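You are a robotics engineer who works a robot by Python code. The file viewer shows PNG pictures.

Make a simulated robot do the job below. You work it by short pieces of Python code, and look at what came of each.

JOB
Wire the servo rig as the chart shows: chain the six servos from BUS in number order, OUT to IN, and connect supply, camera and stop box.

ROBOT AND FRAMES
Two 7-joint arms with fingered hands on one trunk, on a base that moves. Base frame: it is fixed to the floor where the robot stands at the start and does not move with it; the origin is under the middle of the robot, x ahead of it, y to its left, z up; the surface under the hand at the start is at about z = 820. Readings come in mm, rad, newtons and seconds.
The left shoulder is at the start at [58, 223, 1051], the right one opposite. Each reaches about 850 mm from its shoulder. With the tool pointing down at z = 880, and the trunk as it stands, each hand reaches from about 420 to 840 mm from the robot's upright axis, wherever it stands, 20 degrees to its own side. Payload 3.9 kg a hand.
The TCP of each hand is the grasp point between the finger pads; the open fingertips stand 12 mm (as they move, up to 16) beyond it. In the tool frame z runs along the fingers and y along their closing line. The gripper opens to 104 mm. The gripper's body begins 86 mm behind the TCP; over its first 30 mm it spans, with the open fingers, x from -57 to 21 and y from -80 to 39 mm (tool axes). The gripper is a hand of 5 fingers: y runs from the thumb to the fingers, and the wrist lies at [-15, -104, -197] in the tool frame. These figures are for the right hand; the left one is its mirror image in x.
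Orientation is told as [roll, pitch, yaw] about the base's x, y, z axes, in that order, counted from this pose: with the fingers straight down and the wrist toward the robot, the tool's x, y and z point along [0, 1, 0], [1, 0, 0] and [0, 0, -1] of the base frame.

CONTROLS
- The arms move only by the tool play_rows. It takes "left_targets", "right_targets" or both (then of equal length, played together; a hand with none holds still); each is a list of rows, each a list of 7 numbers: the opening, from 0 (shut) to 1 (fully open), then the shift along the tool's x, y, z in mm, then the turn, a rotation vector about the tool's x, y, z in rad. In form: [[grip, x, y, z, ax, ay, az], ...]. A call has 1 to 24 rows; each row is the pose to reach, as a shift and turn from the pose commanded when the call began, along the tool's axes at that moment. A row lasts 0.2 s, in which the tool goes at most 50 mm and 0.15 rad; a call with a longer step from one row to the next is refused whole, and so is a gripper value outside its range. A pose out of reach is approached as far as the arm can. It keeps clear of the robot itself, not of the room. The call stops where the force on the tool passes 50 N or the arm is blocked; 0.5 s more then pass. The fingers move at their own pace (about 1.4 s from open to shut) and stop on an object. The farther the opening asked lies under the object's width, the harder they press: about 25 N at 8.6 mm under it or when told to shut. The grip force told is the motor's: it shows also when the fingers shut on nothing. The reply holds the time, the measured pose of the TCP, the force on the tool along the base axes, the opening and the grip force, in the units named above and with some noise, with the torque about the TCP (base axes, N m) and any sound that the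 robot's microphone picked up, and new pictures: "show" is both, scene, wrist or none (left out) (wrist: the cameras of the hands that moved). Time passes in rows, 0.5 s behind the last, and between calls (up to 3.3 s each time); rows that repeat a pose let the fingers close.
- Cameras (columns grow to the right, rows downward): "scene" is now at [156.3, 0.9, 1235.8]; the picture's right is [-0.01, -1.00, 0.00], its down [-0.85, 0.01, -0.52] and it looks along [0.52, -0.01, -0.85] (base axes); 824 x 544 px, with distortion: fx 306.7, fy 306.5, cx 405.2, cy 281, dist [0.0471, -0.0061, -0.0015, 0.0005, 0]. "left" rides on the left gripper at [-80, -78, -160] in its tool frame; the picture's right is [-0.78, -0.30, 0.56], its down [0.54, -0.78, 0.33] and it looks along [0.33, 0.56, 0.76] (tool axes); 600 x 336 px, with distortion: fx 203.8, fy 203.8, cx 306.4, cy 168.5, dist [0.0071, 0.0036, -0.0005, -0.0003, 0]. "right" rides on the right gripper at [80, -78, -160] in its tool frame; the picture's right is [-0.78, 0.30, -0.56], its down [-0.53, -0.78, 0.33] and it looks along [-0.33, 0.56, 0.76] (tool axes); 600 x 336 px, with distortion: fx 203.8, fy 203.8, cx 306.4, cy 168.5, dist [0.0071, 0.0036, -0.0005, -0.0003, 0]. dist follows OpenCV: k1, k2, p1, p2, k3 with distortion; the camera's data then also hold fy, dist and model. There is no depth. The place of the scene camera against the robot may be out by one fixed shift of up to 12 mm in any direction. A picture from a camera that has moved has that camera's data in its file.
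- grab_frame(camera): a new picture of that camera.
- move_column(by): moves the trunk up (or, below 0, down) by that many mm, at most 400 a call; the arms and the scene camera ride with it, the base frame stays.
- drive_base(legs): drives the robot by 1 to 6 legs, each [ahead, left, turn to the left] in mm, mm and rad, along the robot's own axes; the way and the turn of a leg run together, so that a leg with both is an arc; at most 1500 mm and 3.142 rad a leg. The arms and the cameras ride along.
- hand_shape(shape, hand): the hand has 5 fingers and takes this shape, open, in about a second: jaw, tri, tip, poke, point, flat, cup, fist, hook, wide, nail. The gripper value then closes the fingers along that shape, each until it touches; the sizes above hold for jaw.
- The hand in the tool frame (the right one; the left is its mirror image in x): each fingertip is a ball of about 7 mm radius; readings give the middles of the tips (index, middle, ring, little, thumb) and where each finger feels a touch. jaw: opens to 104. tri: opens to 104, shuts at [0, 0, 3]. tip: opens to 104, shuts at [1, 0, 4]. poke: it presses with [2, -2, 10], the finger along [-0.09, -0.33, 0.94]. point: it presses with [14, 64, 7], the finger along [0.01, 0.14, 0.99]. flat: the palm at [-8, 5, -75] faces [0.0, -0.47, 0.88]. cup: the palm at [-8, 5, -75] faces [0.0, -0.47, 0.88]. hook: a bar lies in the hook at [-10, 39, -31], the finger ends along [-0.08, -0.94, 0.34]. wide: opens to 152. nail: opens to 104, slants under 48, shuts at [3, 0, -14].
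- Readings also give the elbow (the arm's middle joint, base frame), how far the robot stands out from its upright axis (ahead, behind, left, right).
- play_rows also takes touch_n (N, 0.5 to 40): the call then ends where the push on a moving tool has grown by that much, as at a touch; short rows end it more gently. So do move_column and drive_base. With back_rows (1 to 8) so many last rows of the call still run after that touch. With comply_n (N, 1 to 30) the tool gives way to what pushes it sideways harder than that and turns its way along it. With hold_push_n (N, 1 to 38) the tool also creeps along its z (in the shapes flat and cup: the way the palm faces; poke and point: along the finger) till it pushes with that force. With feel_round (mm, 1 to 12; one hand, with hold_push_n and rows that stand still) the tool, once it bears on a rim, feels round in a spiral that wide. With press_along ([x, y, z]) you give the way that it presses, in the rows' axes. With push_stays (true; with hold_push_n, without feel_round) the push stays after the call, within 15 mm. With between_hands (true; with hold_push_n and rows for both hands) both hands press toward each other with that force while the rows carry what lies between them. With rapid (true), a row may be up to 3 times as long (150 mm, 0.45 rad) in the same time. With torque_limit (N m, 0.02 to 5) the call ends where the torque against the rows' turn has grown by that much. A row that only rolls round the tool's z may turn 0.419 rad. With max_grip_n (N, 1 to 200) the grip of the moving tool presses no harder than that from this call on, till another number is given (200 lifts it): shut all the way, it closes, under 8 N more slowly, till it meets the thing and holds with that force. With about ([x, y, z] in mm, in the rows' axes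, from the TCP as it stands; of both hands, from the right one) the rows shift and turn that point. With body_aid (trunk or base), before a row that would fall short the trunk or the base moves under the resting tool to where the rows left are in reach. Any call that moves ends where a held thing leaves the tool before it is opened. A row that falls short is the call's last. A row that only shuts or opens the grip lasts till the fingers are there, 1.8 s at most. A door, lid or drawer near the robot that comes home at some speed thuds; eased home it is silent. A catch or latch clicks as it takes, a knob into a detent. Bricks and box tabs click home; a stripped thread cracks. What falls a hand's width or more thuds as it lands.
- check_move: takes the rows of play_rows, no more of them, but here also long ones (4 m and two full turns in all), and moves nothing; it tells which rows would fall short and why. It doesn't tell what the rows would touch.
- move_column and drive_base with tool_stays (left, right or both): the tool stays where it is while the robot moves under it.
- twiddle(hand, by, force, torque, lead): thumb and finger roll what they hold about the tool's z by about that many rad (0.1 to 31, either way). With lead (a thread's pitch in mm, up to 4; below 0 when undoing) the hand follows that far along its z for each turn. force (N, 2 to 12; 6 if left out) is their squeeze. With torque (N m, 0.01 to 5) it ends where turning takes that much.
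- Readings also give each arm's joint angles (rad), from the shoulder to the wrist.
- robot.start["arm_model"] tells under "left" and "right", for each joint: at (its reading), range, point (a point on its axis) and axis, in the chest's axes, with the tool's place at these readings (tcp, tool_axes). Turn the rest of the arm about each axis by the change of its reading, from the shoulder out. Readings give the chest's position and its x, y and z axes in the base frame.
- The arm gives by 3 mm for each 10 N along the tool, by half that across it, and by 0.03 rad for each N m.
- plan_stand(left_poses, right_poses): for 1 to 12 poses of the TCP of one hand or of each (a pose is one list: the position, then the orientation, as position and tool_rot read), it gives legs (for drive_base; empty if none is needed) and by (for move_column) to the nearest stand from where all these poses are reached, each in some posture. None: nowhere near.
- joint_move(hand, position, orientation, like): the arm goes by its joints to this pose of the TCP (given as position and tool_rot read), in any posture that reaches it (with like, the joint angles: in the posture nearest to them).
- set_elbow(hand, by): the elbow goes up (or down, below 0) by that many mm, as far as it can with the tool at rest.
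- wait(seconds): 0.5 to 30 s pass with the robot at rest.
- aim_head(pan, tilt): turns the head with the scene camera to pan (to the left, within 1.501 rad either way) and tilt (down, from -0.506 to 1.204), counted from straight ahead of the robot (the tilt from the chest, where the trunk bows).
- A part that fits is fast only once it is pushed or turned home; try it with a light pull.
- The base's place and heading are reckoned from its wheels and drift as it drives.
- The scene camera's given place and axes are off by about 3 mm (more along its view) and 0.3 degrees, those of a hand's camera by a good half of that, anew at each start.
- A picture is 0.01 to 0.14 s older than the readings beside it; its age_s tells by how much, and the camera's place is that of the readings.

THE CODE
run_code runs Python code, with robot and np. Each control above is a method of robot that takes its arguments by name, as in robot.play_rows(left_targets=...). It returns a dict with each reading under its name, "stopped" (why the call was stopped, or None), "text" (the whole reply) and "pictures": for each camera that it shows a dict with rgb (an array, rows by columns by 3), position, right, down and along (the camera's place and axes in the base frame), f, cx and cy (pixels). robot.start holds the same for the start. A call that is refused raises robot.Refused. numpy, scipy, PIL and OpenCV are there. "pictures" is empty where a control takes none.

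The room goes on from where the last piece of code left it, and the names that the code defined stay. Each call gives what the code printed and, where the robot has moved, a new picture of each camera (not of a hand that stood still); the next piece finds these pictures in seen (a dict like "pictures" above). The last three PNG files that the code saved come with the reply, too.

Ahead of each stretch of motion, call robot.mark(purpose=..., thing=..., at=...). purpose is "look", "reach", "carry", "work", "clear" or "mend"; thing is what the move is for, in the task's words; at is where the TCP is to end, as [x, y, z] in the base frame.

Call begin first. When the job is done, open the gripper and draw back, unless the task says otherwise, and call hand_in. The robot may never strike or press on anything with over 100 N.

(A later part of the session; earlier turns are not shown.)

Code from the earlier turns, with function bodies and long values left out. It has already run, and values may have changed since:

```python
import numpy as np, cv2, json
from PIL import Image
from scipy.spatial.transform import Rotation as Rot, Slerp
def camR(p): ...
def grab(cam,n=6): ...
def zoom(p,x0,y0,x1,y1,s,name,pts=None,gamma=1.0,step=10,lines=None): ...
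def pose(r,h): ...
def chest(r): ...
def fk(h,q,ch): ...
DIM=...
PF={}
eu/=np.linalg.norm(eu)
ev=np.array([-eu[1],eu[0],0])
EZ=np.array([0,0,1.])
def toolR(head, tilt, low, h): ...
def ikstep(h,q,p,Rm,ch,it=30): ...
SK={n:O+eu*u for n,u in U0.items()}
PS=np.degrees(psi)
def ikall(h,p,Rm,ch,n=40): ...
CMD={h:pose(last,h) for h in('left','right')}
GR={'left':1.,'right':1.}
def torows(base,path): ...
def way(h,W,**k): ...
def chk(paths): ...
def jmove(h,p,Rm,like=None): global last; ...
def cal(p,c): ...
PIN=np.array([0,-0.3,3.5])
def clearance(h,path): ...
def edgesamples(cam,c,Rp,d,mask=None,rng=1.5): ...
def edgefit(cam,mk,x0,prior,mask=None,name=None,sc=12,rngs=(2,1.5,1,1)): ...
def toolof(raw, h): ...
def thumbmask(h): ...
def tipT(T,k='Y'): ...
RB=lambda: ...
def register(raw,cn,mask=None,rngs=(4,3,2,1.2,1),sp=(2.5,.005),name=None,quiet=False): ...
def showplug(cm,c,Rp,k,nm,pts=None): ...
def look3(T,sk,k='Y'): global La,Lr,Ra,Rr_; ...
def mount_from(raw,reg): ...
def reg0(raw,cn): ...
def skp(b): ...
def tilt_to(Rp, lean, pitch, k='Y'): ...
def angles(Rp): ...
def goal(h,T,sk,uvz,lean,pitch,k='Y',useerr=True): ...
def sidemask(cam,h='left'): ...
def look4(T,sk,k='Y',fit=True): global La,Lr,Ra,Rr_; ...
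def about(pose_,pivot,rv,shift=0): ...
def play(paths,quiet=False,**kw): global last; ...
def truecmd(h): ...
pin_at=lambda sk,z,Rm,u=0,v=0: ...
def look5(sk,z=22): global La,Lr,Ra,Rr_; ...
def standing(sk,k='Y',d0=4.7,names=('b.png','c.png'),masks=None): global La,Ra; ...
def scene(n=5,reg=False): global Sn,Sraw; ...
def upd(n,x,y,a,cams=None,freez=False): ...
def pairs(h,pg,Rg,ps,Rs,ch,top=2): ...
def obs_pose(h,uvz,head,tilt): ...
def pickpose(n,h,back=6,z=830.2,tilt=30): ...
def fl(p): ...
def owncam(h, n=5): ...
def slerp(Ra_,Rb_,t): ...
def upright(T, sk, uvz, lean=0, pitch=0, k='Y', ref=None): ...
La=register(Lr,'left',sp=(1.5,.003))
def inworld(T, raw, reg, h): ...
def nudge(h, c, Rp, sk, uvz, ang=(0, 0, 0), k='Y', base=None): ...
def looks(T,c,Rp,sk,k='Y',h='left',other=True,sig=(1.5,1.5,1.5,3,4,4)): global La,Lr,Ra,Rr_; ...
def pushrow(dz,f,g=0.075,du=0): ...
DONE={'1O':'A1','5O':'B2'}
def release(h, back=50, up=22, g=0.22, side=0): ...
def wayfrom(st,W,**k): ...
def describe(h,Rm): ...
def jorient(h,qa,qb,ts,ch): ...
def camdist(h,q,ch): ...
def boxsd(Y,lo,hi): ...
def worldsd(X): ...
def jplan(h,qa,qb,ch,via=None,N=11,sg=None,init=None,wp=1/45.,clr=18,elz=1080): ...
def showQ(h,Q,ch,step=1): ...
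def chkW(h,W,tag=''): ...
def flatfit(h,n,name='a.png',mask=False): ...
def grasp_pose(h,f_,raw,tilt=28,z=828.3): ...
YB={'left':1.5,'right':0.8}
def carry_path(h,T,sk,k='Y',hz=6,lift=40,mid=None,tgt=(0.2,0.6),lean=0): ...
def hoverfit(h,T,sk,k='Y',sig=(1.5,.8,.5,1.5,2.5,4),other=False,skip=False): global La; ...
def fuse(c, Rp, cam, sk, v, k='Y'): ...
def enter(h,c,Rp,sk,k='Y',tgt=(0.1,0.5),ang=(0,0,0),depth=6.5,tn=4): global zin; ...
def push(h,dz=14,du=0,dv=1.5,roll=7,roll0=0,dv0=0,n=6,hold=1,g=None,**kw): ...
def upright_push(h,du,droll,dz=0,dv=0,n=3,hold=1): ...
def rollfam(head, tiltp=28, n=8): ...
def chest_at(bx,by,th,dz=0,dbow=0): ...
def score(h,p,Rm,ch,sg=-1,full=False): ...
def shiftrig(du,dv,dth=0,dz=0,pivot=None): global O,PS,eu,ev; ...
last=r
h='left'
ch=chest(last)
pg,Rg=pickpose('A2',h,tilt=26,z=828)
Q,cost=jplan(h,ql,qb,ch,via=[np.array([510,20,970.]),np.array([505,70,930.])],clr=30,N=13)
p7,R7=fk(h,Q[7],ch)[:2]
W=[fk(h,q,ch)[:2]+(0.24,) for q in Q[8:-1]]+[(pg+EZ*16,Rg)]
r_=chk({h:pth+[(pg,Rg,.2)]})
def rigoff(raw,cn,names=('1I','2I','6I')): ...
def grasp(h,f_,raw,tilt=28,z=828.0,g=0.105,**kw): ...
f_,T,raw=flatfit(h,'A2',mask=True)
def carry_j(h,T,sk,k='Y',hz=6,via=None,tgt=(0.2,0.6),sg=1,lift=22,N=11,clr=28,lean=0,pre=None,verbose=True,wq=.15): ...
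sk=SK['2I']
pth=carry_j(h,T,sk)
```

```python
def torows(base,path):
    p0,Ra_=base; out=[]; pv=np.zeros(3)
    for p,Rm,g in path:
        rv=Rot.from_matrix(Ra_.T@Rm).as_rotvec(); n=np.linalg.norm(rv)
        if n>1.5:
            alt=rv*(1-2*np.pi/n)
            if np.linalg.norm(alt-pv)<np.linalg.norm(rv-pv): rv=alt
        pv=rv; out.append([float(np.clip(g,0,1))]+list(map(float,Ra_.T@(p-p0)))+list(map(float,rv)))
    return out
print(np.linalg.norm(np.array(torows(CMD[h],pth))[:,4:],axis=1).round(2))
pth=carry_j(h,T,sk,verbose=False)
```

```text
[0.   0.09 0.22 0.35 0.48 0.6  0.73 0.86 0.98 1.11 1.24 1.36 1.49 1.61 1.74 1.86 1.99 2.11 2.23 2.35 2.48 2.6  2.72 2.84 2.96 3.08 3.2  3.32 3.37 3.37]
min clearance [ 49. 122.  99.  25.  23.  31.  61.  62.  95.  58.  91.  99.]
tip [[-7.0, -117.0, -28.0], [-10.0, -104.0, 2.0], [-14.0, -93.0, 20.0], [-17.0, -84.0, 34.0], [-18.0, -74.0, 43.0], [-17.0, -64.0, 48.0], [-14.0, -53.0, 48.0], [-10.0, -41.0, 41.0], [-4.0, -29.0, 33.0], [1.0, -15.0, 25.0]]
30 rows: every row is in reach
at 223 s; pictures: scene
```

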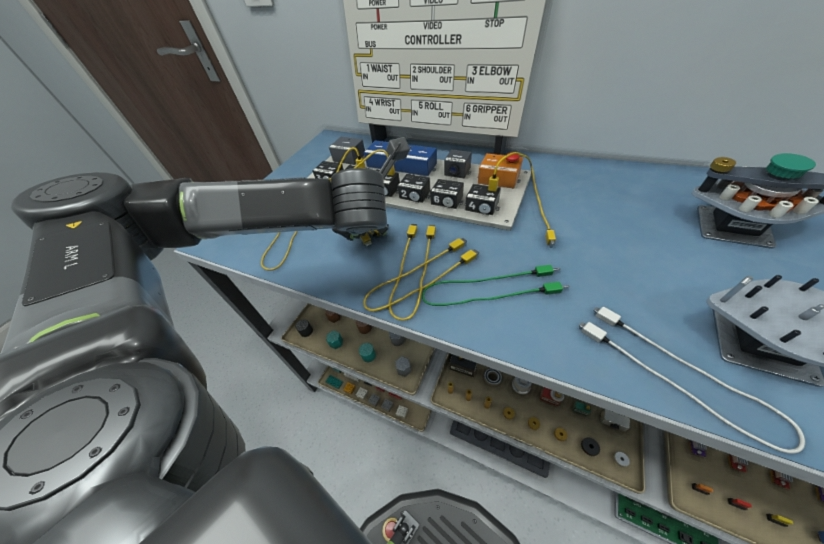

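```python
robot.mark(purpose="carry",thing="yellow lead's plug to servo 2 IN",at=fl(pth[-1][0]-EZ*15))
play({h:pth})
c,Rp,T1=hoverfit(h,T,sk)
```

```text
t 230.3 stopped None
  left [641.7 107.8 901.1] dcmd [ 0.92 -0.88 -0.13] drot [-0.2   0.   -0.07] F [-0.2, 0.6, -0.9] T [-0.02, 0.0, 0.02] w 17.6 gf 7.7 q [ 1.39  1.47 -1.33  1.6  -0.65  0.4   0.85] 
    tips [-1.3, 12.7, 2.9] [-1.5, -12.7, 1.0]
   left_touch [[-1.5, 8.5, 2.6], None, None, None, [-0.9, -7.7, 1.7]]
   left joints allow a turn about the tool's z of [3.316, -0.175]
register left N 422 med 0.196 shift(u,v,z) [-0.68  1.14 -2.45] turn mrad [ 6.39 -1.93 -7.02]
dead reckoning tip [1.38 1.26 5.87]
as picked: tip rel socket (u,v,z) [3.33 3.65 5.61] axis [ 0.    0.01 -1.  ] width dir [ 1.   -0.01  0.  ]
    [-0.17  0.28 -0.48]
in hand: shift [-1.06 -0.48 -0.61] +- [0.11 0.37 0.74] turn(roll,pitch,yaw) [-3.23 -1.96  1.5 ] +- [1.51 2.22 1.15] rms 0.38 53
refit: tip rel socket (u,v,z) [3.42 3.53 6.68] axis [ 0.03 -0.03 -1.  ] width dir [1.   0.05 0.03]
    lean,pitch,roll [-1.7  -1.66  2.77]
at 230 s; pictures: scene, left, a.png
```

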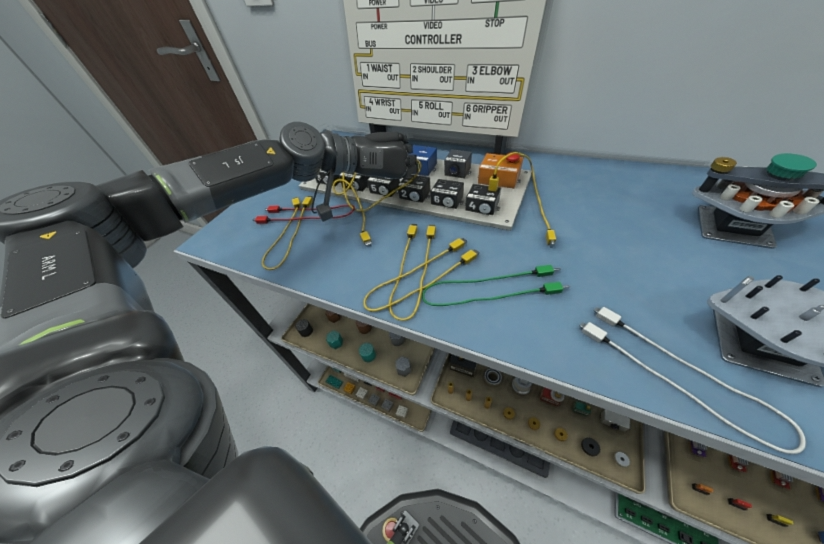

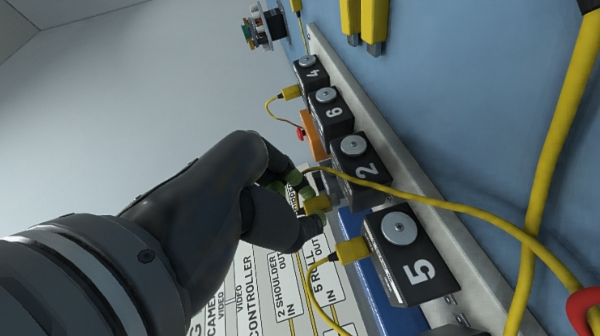

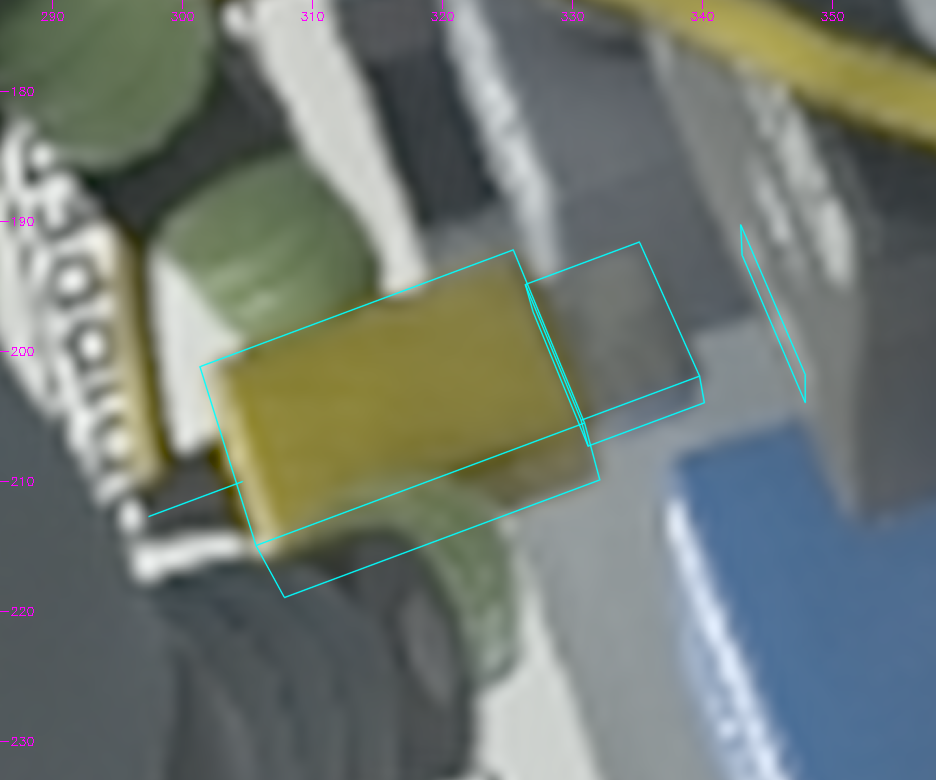

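```python
cf=fuse(c,Rp,La,sk,1.8)
robot.mark(purpose="work",thing="yellow lead's plug into servo 2 IN",at=fl(pose(last,h)[0]-EZ*16))
enter(h,cf,Rp,sk,tgt=(0.3,0.5),ang=(1,0,0),depth=7)
c,Rp,T2=hoverfit(h,T1,sk,skip=True)
```

```text
tip rel socket (u,v,z) [2.65 1.8  6.89] axis [ 0.03 -0.03 -1.  ] width dir [1.   0.05 0.03]
t 232.7 stopped stopped in row 7 (left hand): the force on the tool changed by as much as was asked; the commanded pose now lies on the row's line, as far along as the tool got
  left [640.7 108.2 889.6] dcmd [0. 0. 0.] drot [0. 0. 0.] F [2.3, -4.4, 3.9] T [-0.12, -0.01, 0.03] w 15.3 gf 17.9 q [ 1.36  1.47 -1.33  1.6  -0.64  0.39  0.82] 
    tips [-6.0, 13.5, 4.1] [0.6, -10.4, 1.4]
   left_touch [[-5.7, 9.9, 3.7], None, None, None, [-1.2, -4.9, 2.1]]
   left joints allow a turn about the tool's z of [3.316, -0.175]
   stopped in row 7 (left hand) the force on the tool changed by as much as was asked; the commanded pose now lies on the row's line, as far along as the tool got
moved [ -0.63  -0.87 -11.5 ] -> tip z about -4.6
register left N 340 med 0.13649999999999998 shift(u,v,z) [-2.34  2.29 -2.11] turn mrad [  6.7   -6.13 -11.63]
dead reckoning tip [ 0.32  0.35 -4.56]
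as picked: tip rel socket (u,v,z) [ 1.86  2.07 -4.75] axis [ 0.01 -0.03 -1.  ] width dir [1.   0.04 0.01]
    [-0.75 -1.67  2.43]
in hand: shift [-2.2   0.08 -0.06] +- [0.12 0.28 0.47] turn(roll,pitch,yaw) [ 3.78 -8.18 -4.73] +- [1.63 2.81 1.34] rms 0.35 35
refit: tip rel socket (u,v,z) [ 0.03 -1.65 -2.76] axis [-0.07 -0.17 -0.98] width dir [ 1.   -0.03 -0.06]
    lean,pitch,roll [ 3.96 -9.9  -1.81]
at 233 s; pictures: scene, left, a.png
```

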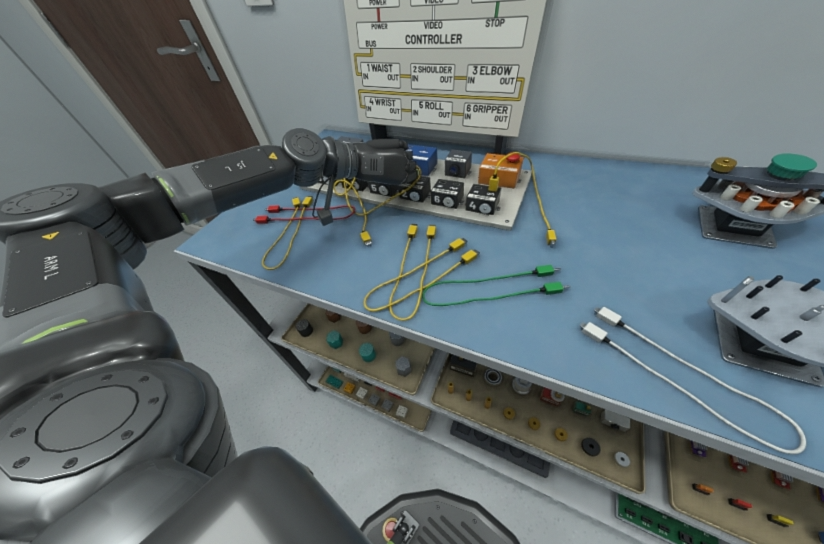

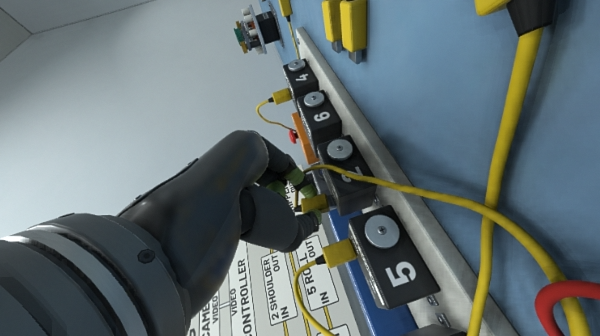

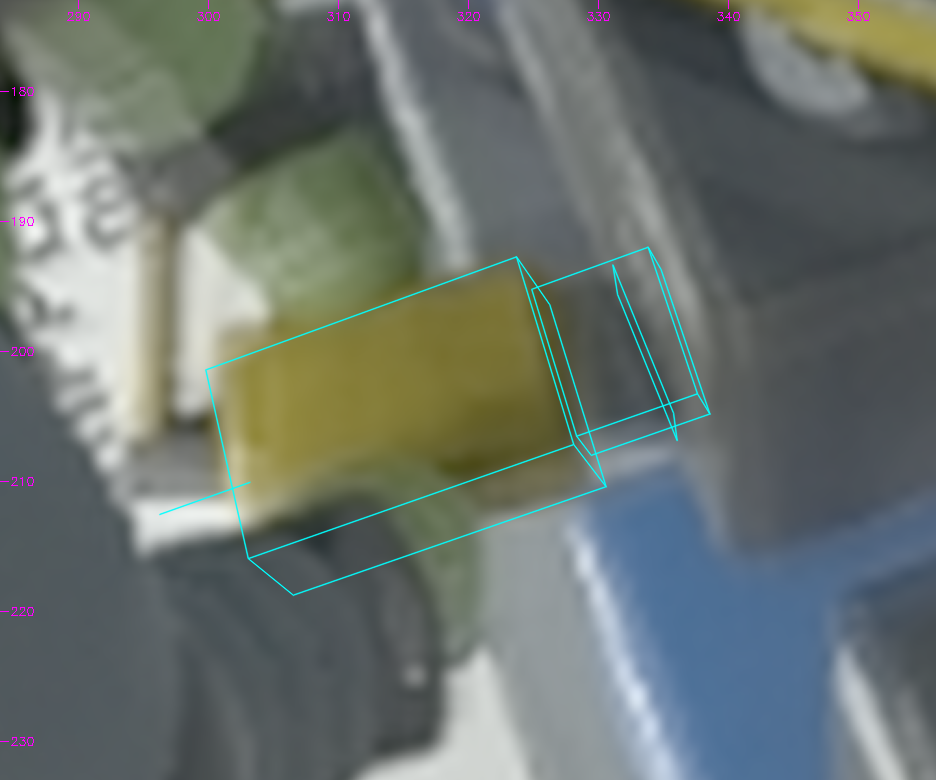

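```python
c,Rp,T2=hoverfit(h,T1,sk,skip=True,sig=(3,2,.5,1.5,2.5,10))
```

```text
register left N 357 med 0.1785 shift(u,v,z) [-2.04  1.94 -2.07] turn mrad [ 6.56 -5.59 -9.79]
dead reckoning tip [ 0.32  0.35 -4.56]
as picked: tip rel socket (u,v,z) [ 1.81  1.88 -4.78] axis [ 0.01 -0.03 -1.  ] width dir [1.   0.04 0.01]
    [-0.72 -1.68  2.53]
in hand: shift [-2.16  0.3  -0.08] +- [0.1  0.32 0.47] turn(roll,pitch,yaw) [ 4.52  0.39 -1.22] +- [1.52 2.06 1.17] rms 0.35 30
refit: tip rel socket (u,v,z) [ 1.78  2.01 -2.65] axis [-0.01 -0.02 -1.  ] width dir [ 1.   -0.04 -0.01]
    lean,pitch,roll [ 0.5  -1.29 -2.01]
at 233 s; pictures: a.png
```

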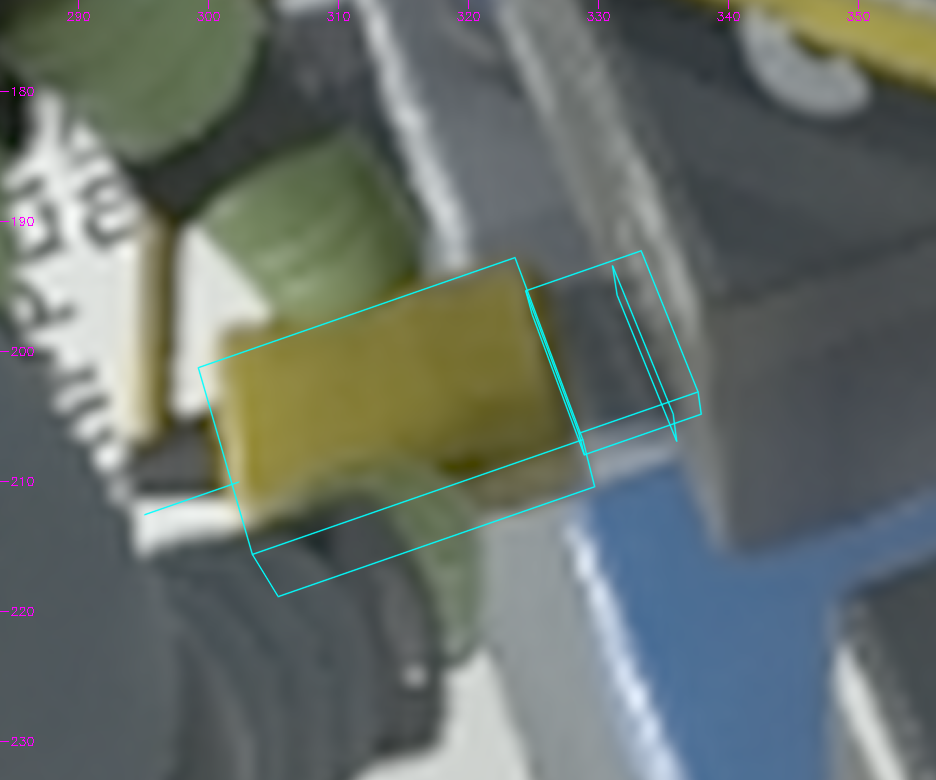

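```python
def inhand2(raw,h,T0,k='Y',sig=(2.5,1.5,.5,1.5,2.5,8),starts=(0,-8,8)):
    pt,Rt=toolof(raw,h); cam=cal(raw,h); c0,Rp0=T0; mask=thumbmask(h); sg=np.r_[sig[:3],np.radians(sig[3:])]; best=None
    piv=c0+Rp0[:,0]*(8 if DIM[k]['skipnose'] else -5)
    def relx(x):
        Rd=Rp0@Rot.from_rotvec(x[3:]).as_matrix()@Rp0.T; return piv+Rd@(c0-piv)+Rp0@x[:3],Rd@Rp0
    def mk_(x):
        c,Rp=relx(x); return pt+Rt@c,Rt@Rp,DIM[k]
    for a in starts:
        for s0 in(0,-1.5):
            try: x,sd,e,N=edgefit(cam,mk_,np.array([s0,0,0,0,0,np.radians(a)]),lambda x:x/sg*1.5,mask=mask,rngs=(2.5,1.5,1,1))
            except Exception: continue
            Sx=edgesamples(cam,*mk_(x),mask,.6); sc=sum(q[4] for q in Sx)-.5*np.sum((x/sg)**2)
            if best is None or sc>best[0]: best=(sc,x,e,N)
    sc,x,e,N=best; print('in hand: shift',x[:3],'turn(roll,pitch,yaw)',np.degrees(x[3:]),'score',round(sc,1),N); return relx(x)
def hoverfit(h,T,sk,k='Y',sig=(2,1.2,.4,1,2,7),skip=False,quiet=False):
    global La
    grab(h,2); raw=grab(h,6); A=register(raw,h,sp=(1.5,.003),quiet=True); La=A
    pm,Rm=pose(last,h); print('dead reckoning tip',RB()@(pm+Rm@(tipT(T,k)-[0,YB[h],0])-sk))
    c,Rp=inworld(T,raw,A,h); print('prior: tip',RB()@(c+Rp[:,0]*(DIM[k]['L']/2+DIM[k]['nl'])-sk),angles(Rp))
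    DIM[k]['skipnose']=skip
    T1=inhand2(raw,h,T,k=k,sig=sig); DIM[k]['skipnose']=False
    c,Rp=inworld(T1,raw,A,h); print('refit: tip',RB()@(c+Rp[:,0]*(DIM[k]['L']/2+DIM[k]['nl'])-sk),'lean,pitch,roll',angles(Rp)); showplug(A,c,Rp,k,'a.png')
    return c,Rp,T1
c,Rp,T2=hoverfit(h,T,sk,skip=True)
CMD[h]=(truecmd(h),CMD[h][1])
base=(CMD[h][0].copy(),CMD[h][1].copy()); pv=base[0]+base[1]@PIN
rows=[about(base,pv,ev*np.radians(-5*t),-eu*1.5*t-EZ*1.5*t*t)+(GR[h],) for t in(.33,.67,1,1)]
play({h:rows},max_grip_n=12)
c,Rp,T2=hoverfit(h,T,sk,skip=True)
```

```text
dead reckoning tip [ 0.2   0.47 -5.64]
prior: tip [ 1.7   2.   -5.85] [ 0.8   0.27 -0.71]
in hand: shift [-2.81 -0.22  0.07] turn(roll,pitch,yaw) [ 0.55 -0.08 -5.8 ] score 27.8 33
refit: tip [ 0.13  1.92 -2.95] lean,pitch,roll [ 6.6   0.3  -1.25]
t 234.6 stopped None
  left [640.1 111.8 889. ] dcmd [ 0.73  0.41 -0.43] drot [0.18 0.04 0.12] F [0.3, -1.4, 2.3] T [0.01, 0.03, 0.0] w 10.4 gf 1.5 q [ 1.28  1.48 -1.28  1.57 -0.39  0.4   0.62] 
    tips [-0.1, 13.7, 4.1] [1.0, -12.5, 2.6]
   left_touch [[0.4, 9.4, 3.9], None, None, None, [1.2, -7.2, 2.9]]
   left joints allow a turn about the tool's z of [3.316, -0.175]
dead reckoning tip [-1.09  0.77 -6.05]
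prior: tip [ 1.71  2.53 -5.59] [-3.97  0.31 -0.77]
in hand: shift [-3.45 -1.01 -0.01] turn(roll,pitch,yaw) [-0.68 -1.07  0.91] score 29.6 32
refit: tip [ 0.68  2.28 -2.2 ] lean,pitch,roll [-4.87 -0.77 -0.08]
at 235 s; pictures: scene, left, a.png
```

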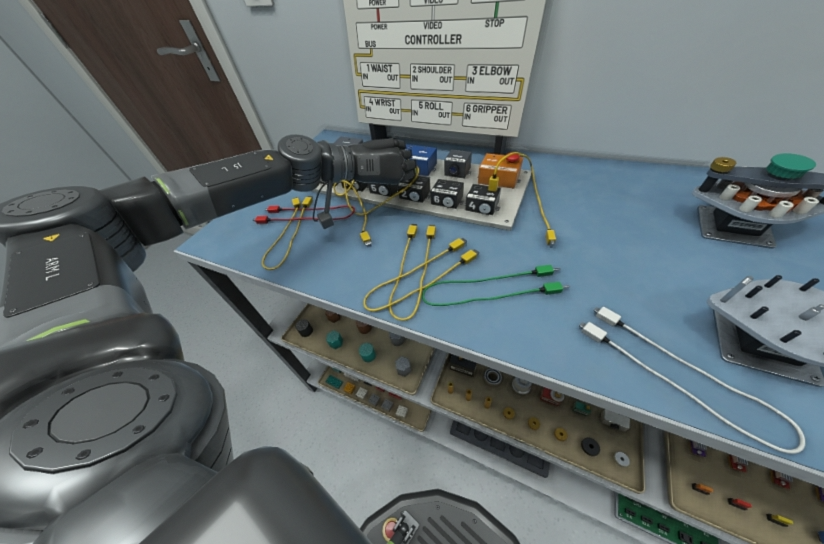

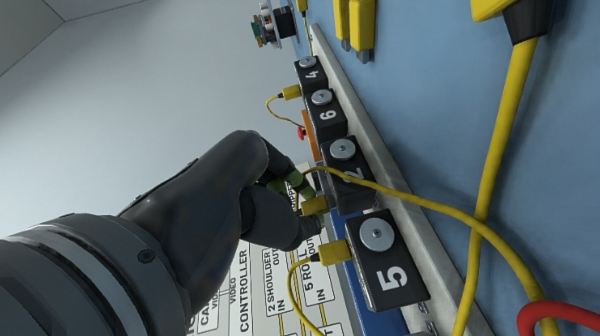

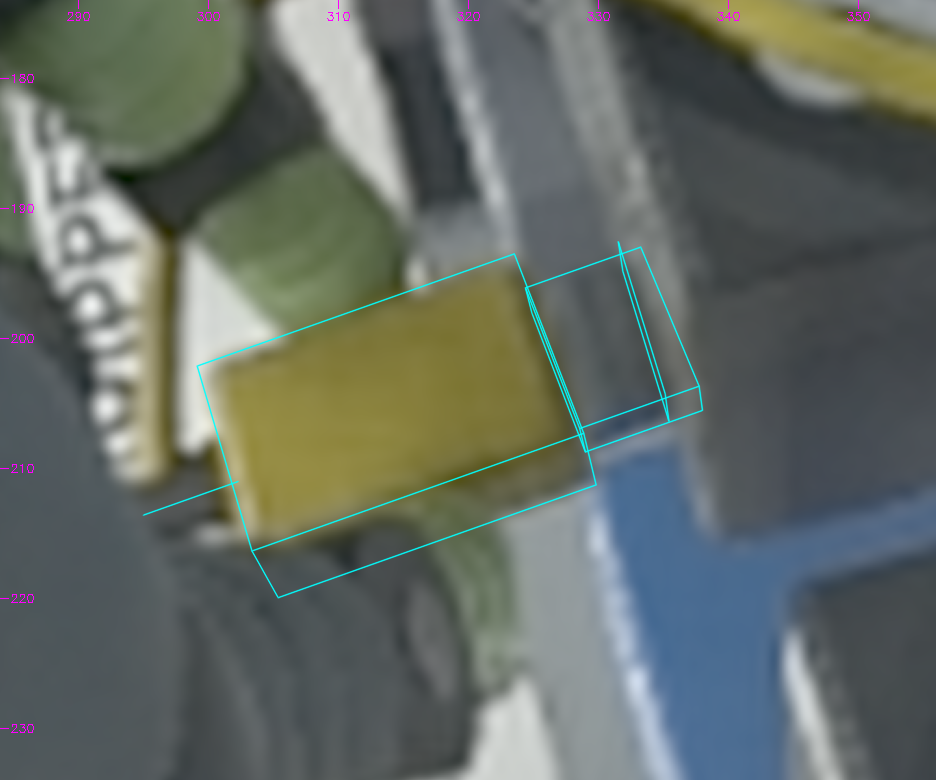

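```python
play({h:[(CMD[h][0],CMD[h][1],0.0)]},max_grip_n=13)
push(h,dz=14,du=0.5,dv=1.3,roll=2.5,g=0.0,n=7,max_grip_n=13)
c,Rp,T3=hoverfit(h,T2,sk,skip=True)
```

```text
t 235.5 stopped None
  left [639.7 110.5 889.3] dcmd [ 0.33 -0.89 -0.13] drot [0.07 0.01 0.12] F [0.6, -1.3, 2.0] T [0.01, -0.01, -0.02] w 9.3 gf 8.7 q [ 1.28  1.47 -1.28  1.58 -0.39  0.4   0.62] 
    tips [-2.0, 13.7, 4.4] [1.5, -11.2, 3.4]
   left_mean force [-0.31, -0.49, 2.54]
   left_touch [[-1.3, 9.8, 3.3], None, None, None, [-0.3, -5.8, 3.1]]
   right_mean force [-0.01, -0.05, -0.12]
   left joints allow a turn about the tool's z of [3.316, -0.175]
t 237.5 stopped None
  left [639.6 108.3 880.1] dcmd [-0.68 -3.19  5.49] drot [-0.18 -0.49  0.24] F [-1.0, -2.5, 10.9] T [-0.05, -0.09, -0.01] w 8.7 gf 12.5 q [ 1.2   1.46 -1.24  1.56 -0.2   0.4   0.45] 
    tips [-2.1, 14.6, 4.8] [6.8, -9.3, 2.2]
   left_touch [[-0.8, 9.6, 4.9], None, None, None, [3.7, -3.7, 1.6]]
   left joints allow a turn about the tool's z of [3.316, -0.175]
dead reckoning tip [  2.42  -0.62 -11.35]
prior: tip [ 4.28 -0.08 -9.57] [-7.64  0.    0.53]
in hand: shift [ 0.33 -1.02 -0.06] turn(roll,pitch,yaw) [  0.1    1.28 -12.73] score 17.9 35
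refit: tip [  0.26   0.24 -10.09] lean,pitch,roll [5.1  1.17 0.56]
at 237 s; pictures: scene, left, a.png
```

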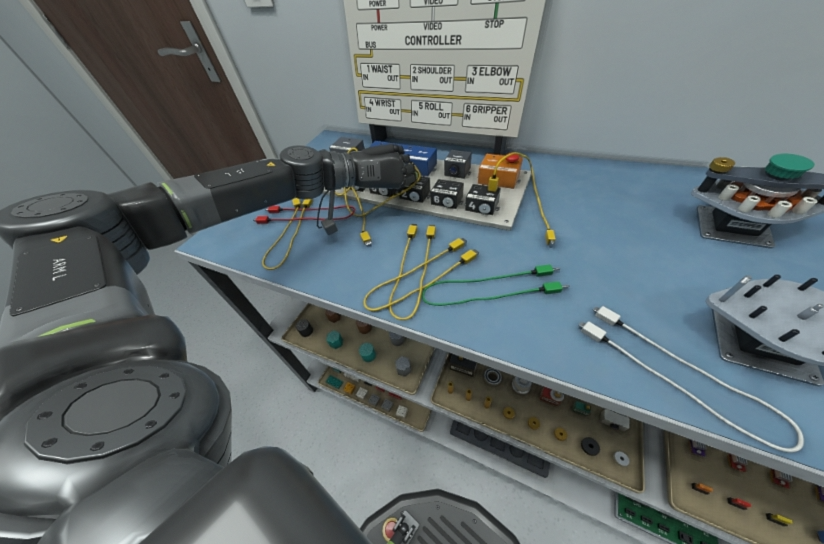

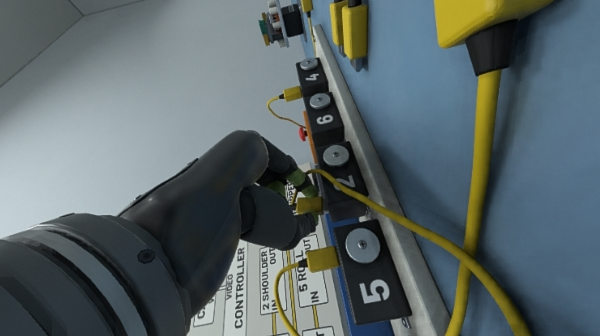

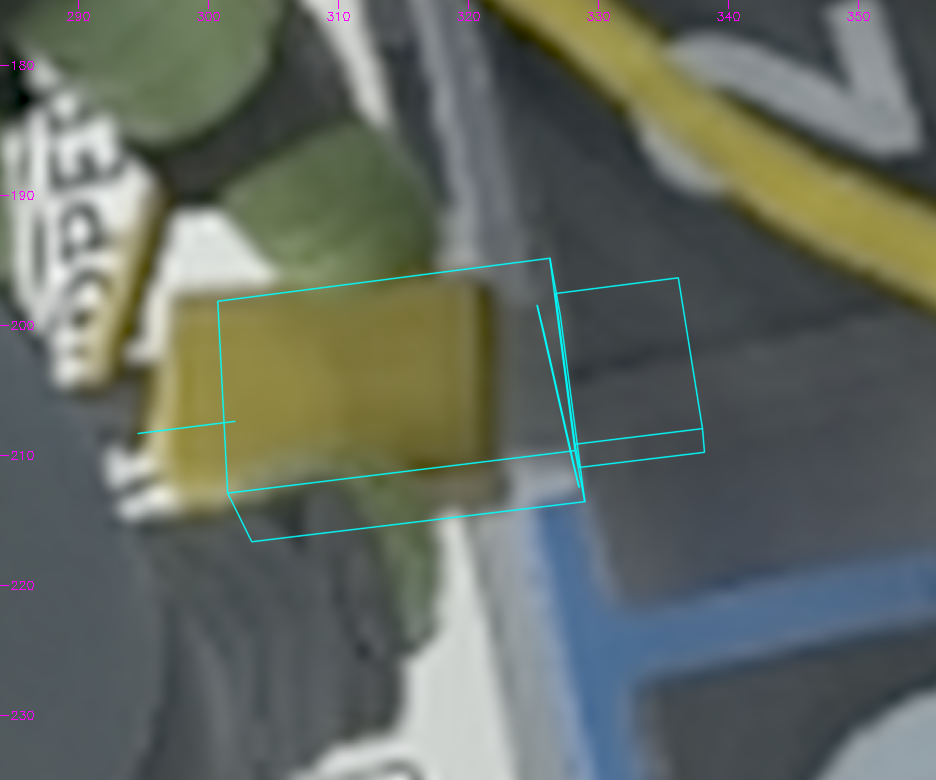

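```python
upright_push(h,-4.0,-3,dz=1.5,dv=0.3,n=4)
c,Rp,T3=hoverfit(h,T2,sk,skip=True,sig=(4,2,.4,1,2,10))
```

```text
t 238.5 stopped None
  left [638.6 111.5 879.3] dcmd [-0.99 -4.02  6.19] drot [-0.1  -0.26  0.  ] F [-1.7, -5.5, 9.4] T [-0.08, -0.03, -0.01] w 9.0 gf 13.1 q [ 1.16  1.46 -1.21  1.53 -0.08  0.44  0.37] 
    tips [-3.5, 15.7, 5.0] [6.3, -8.4, 1.2]
   left_touch [[-2.5, 11.4, 5.3], None, None, None, [3.6, -2.3, 1.8]]
   left joints allow a turn about the tool's z of [3.316, -6.283]
dead reckoning tip [  0.31  -0.92 -11.96]
prior: tip [  3.28   0.51 -10.46] [-10.58  -0.63   0.3 ]
in hand: shift [-1.11  0.63 -0.02] turn(roll,pitch,yaw) [ -0.19   2.16 -11.22] score 28.7 36
refit: tip [ 1.01  1.04 -9.49] lean,pitch,roll [0.65 1.47 0.57]
at 239 s; pictures: scene, a.png
```

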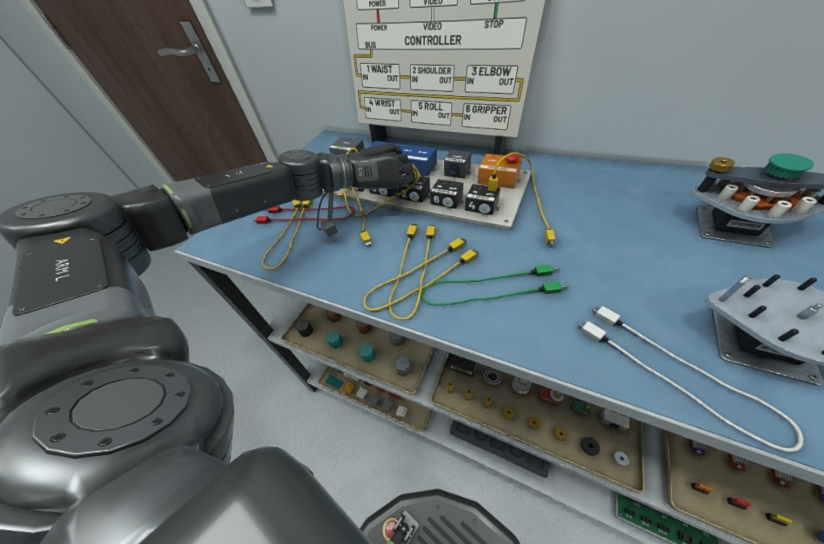

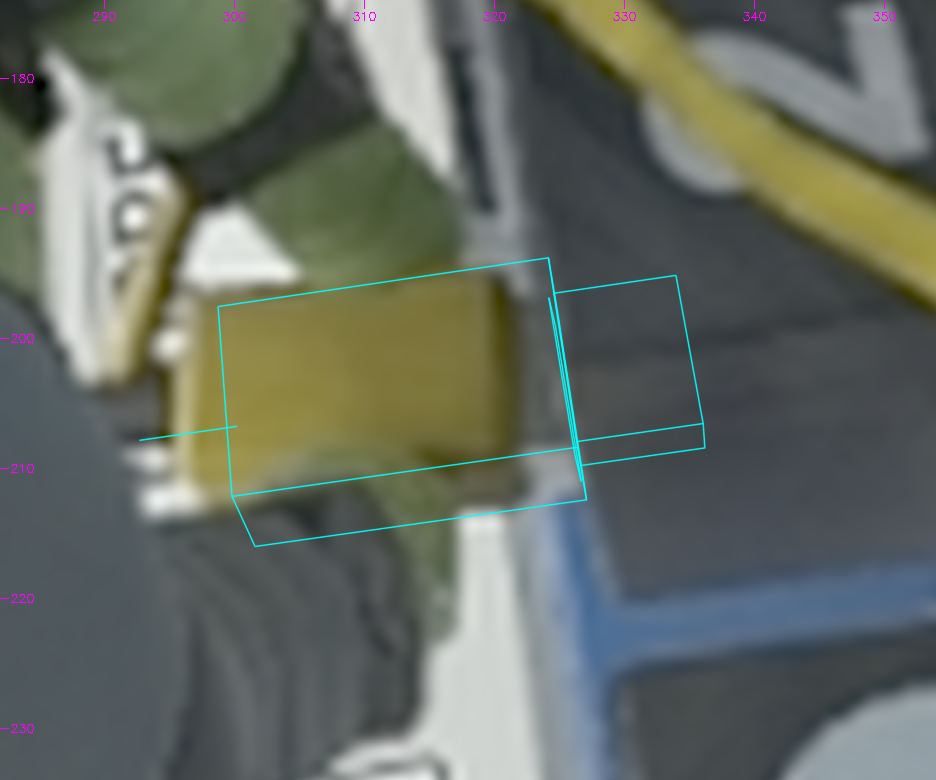

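```python
upright_push(h,-1.5,-1,dz=3.5,dv=-0.8,n=3)
c,Rp,T3=hoverfit(h,(T2[0]-T2[1][:,0]*3.5,T3[1]),sk,skip=True,sig=(4,2,.4,1,2,10))
```

```text
t 239.5 stopped None
  left [637.  112.5 876.1] dcmd [-1.45 -4.31  6.49] drot [-0.12 -0.32 -0.27] F [-1.7, -4.5, 11.1] T [-0.13, -0.09, -0.05] w 9.1 gf 13.0 q [ 1.13  1.46 -1.2   1.51 -0.03  0.46  0.33] 
    tips [-2.0, 16.1, 5.3] [5.7, -7.1, 1.2]
   left_touch [[-2.3, 12.1, 4.4], None, None, None, [4.1, -3.3, 2.3]]
   left joints allow a turn about the tool's z of [3.316, -6.283]
   heard snap
dead reckoning tip [ -5.52  -1.39 -12.08]
prior: tip [ -3.38   0.4  -10.05] [-0.42  1.55  0.31]
in hand: shift [-1.75  1.99  0.04] turn(roll,pitch,yaw) [ 0.1   1.61 -2.13] score 20.4 27
refit: tip [-1.92  0.7  -8.27] lean,pitch,roll [1.72 3.15 0.3 ]
at 240 s; pictures: scene, a.png
```

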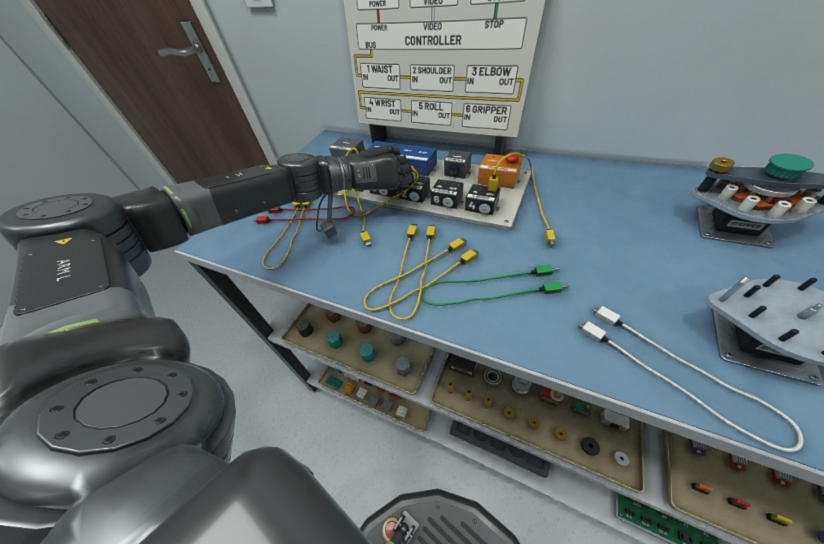

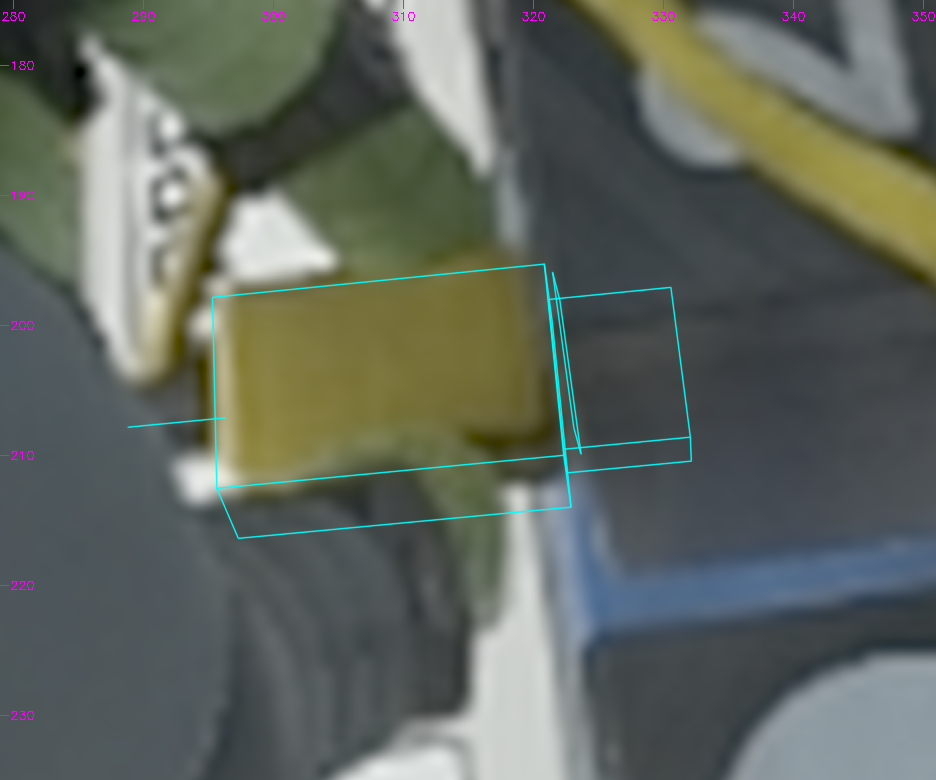

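```python
DONE['2I']='A2'
def release(h,back=55,up=25,g=0.22,side=0):
    pm=pose(last,h)[0]; e=CMD[h][0]-pm; Rm=CMD[h][1]; q=pm+0.15*e*[1,1,0]+EZ*1.5+eu*side
    return [(pm+0.6*e,Rm,0.14),(q,Rm,g),(q+EZ*1,Rm,g)], (q-ev*back+EZ*up,Rm,0.24)
rel_,w1=release(h,back=50,up=18)
w2=(w1[0]-ev*40+EZ*12,toolR(PS+12,38,'index',h))
pth=rel_+wayfrom(rel_[-1],[w1,w2],v=30); clearance(h,pth); chk({h:pth})
robot.mark(purpose="clear",thing="yellow lead's plug in servo 2 IN",at=fl(w2[0]))
play({h:pth})
Lr=grab('left',3); Image.fromarray(cv2.resize(Lr['rgb'],None,fx=2.2,fy=2.2,interpolation=cv2.INTER_CUBIC)).save('a.png')
```

```text
min clearance [  5.  71.  66.  67.  52.  39.  81.  47.  71.  36. 132.  56.]
11 rows: every row is in reach
left fingertips at the last pose, as now bent (base frame): [[558.0, 78.0, 902.0], [522.0, 80.0, 959.0], [530.0, 87.0, 974.0], [535.0, 91.0, 985.0], [550.0, 101.0, 910.0]]
t 242.2 stopped None
  left [550.6  90.8 906.4] dcmd [ 0.73 -0.64 -1.2 ] drot [0.1  0.06 0.04] F [-0.3, -1.2, 0.5] T [-0.03, 0.01, 0.0] w 24.4 gf 0.1 q [ 0.76  1.63 -0.55  1.86 -1.31  0.72  1.96] 
    tips [0.0, 19.6, 3.5] [-0.4, -19.7, 3.1]
   left joints allow a turn about the tool's z of [4.189, -0.349]
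at 242 s; pictures: scene, left, a.png
```

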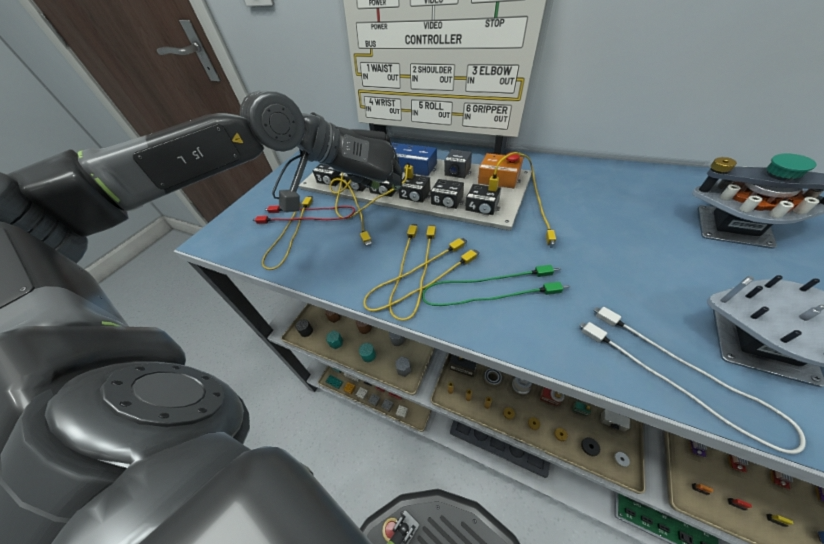

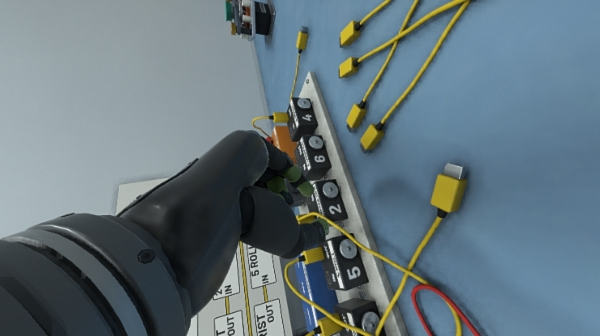

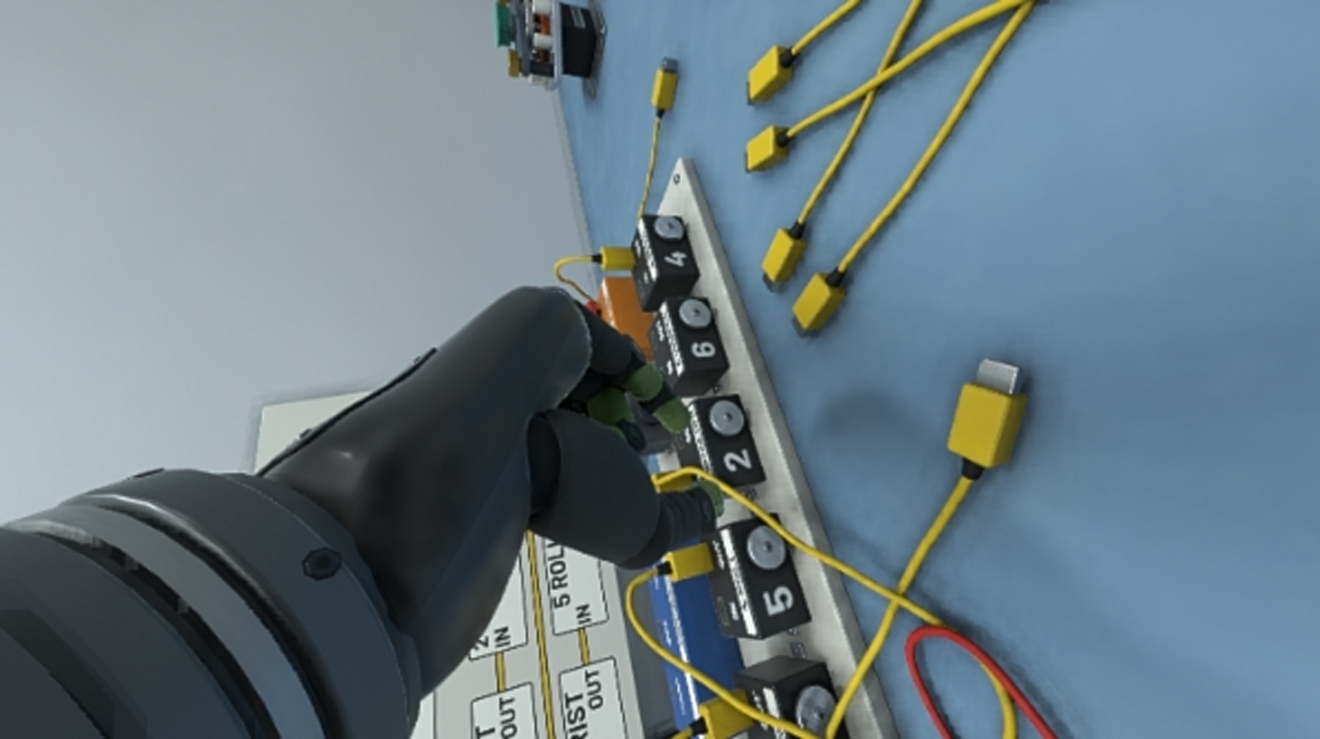

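```python
Lr=grab('left',6); zoom(Lr,270,170,390,290,8,'a.png',gamma=.7)
Sn=scene(8); zoom(Sn,320,140,450,250,9,'b.png',gamma=.7);
```

```text
at 242 s; pictures: a.png, b.png
```

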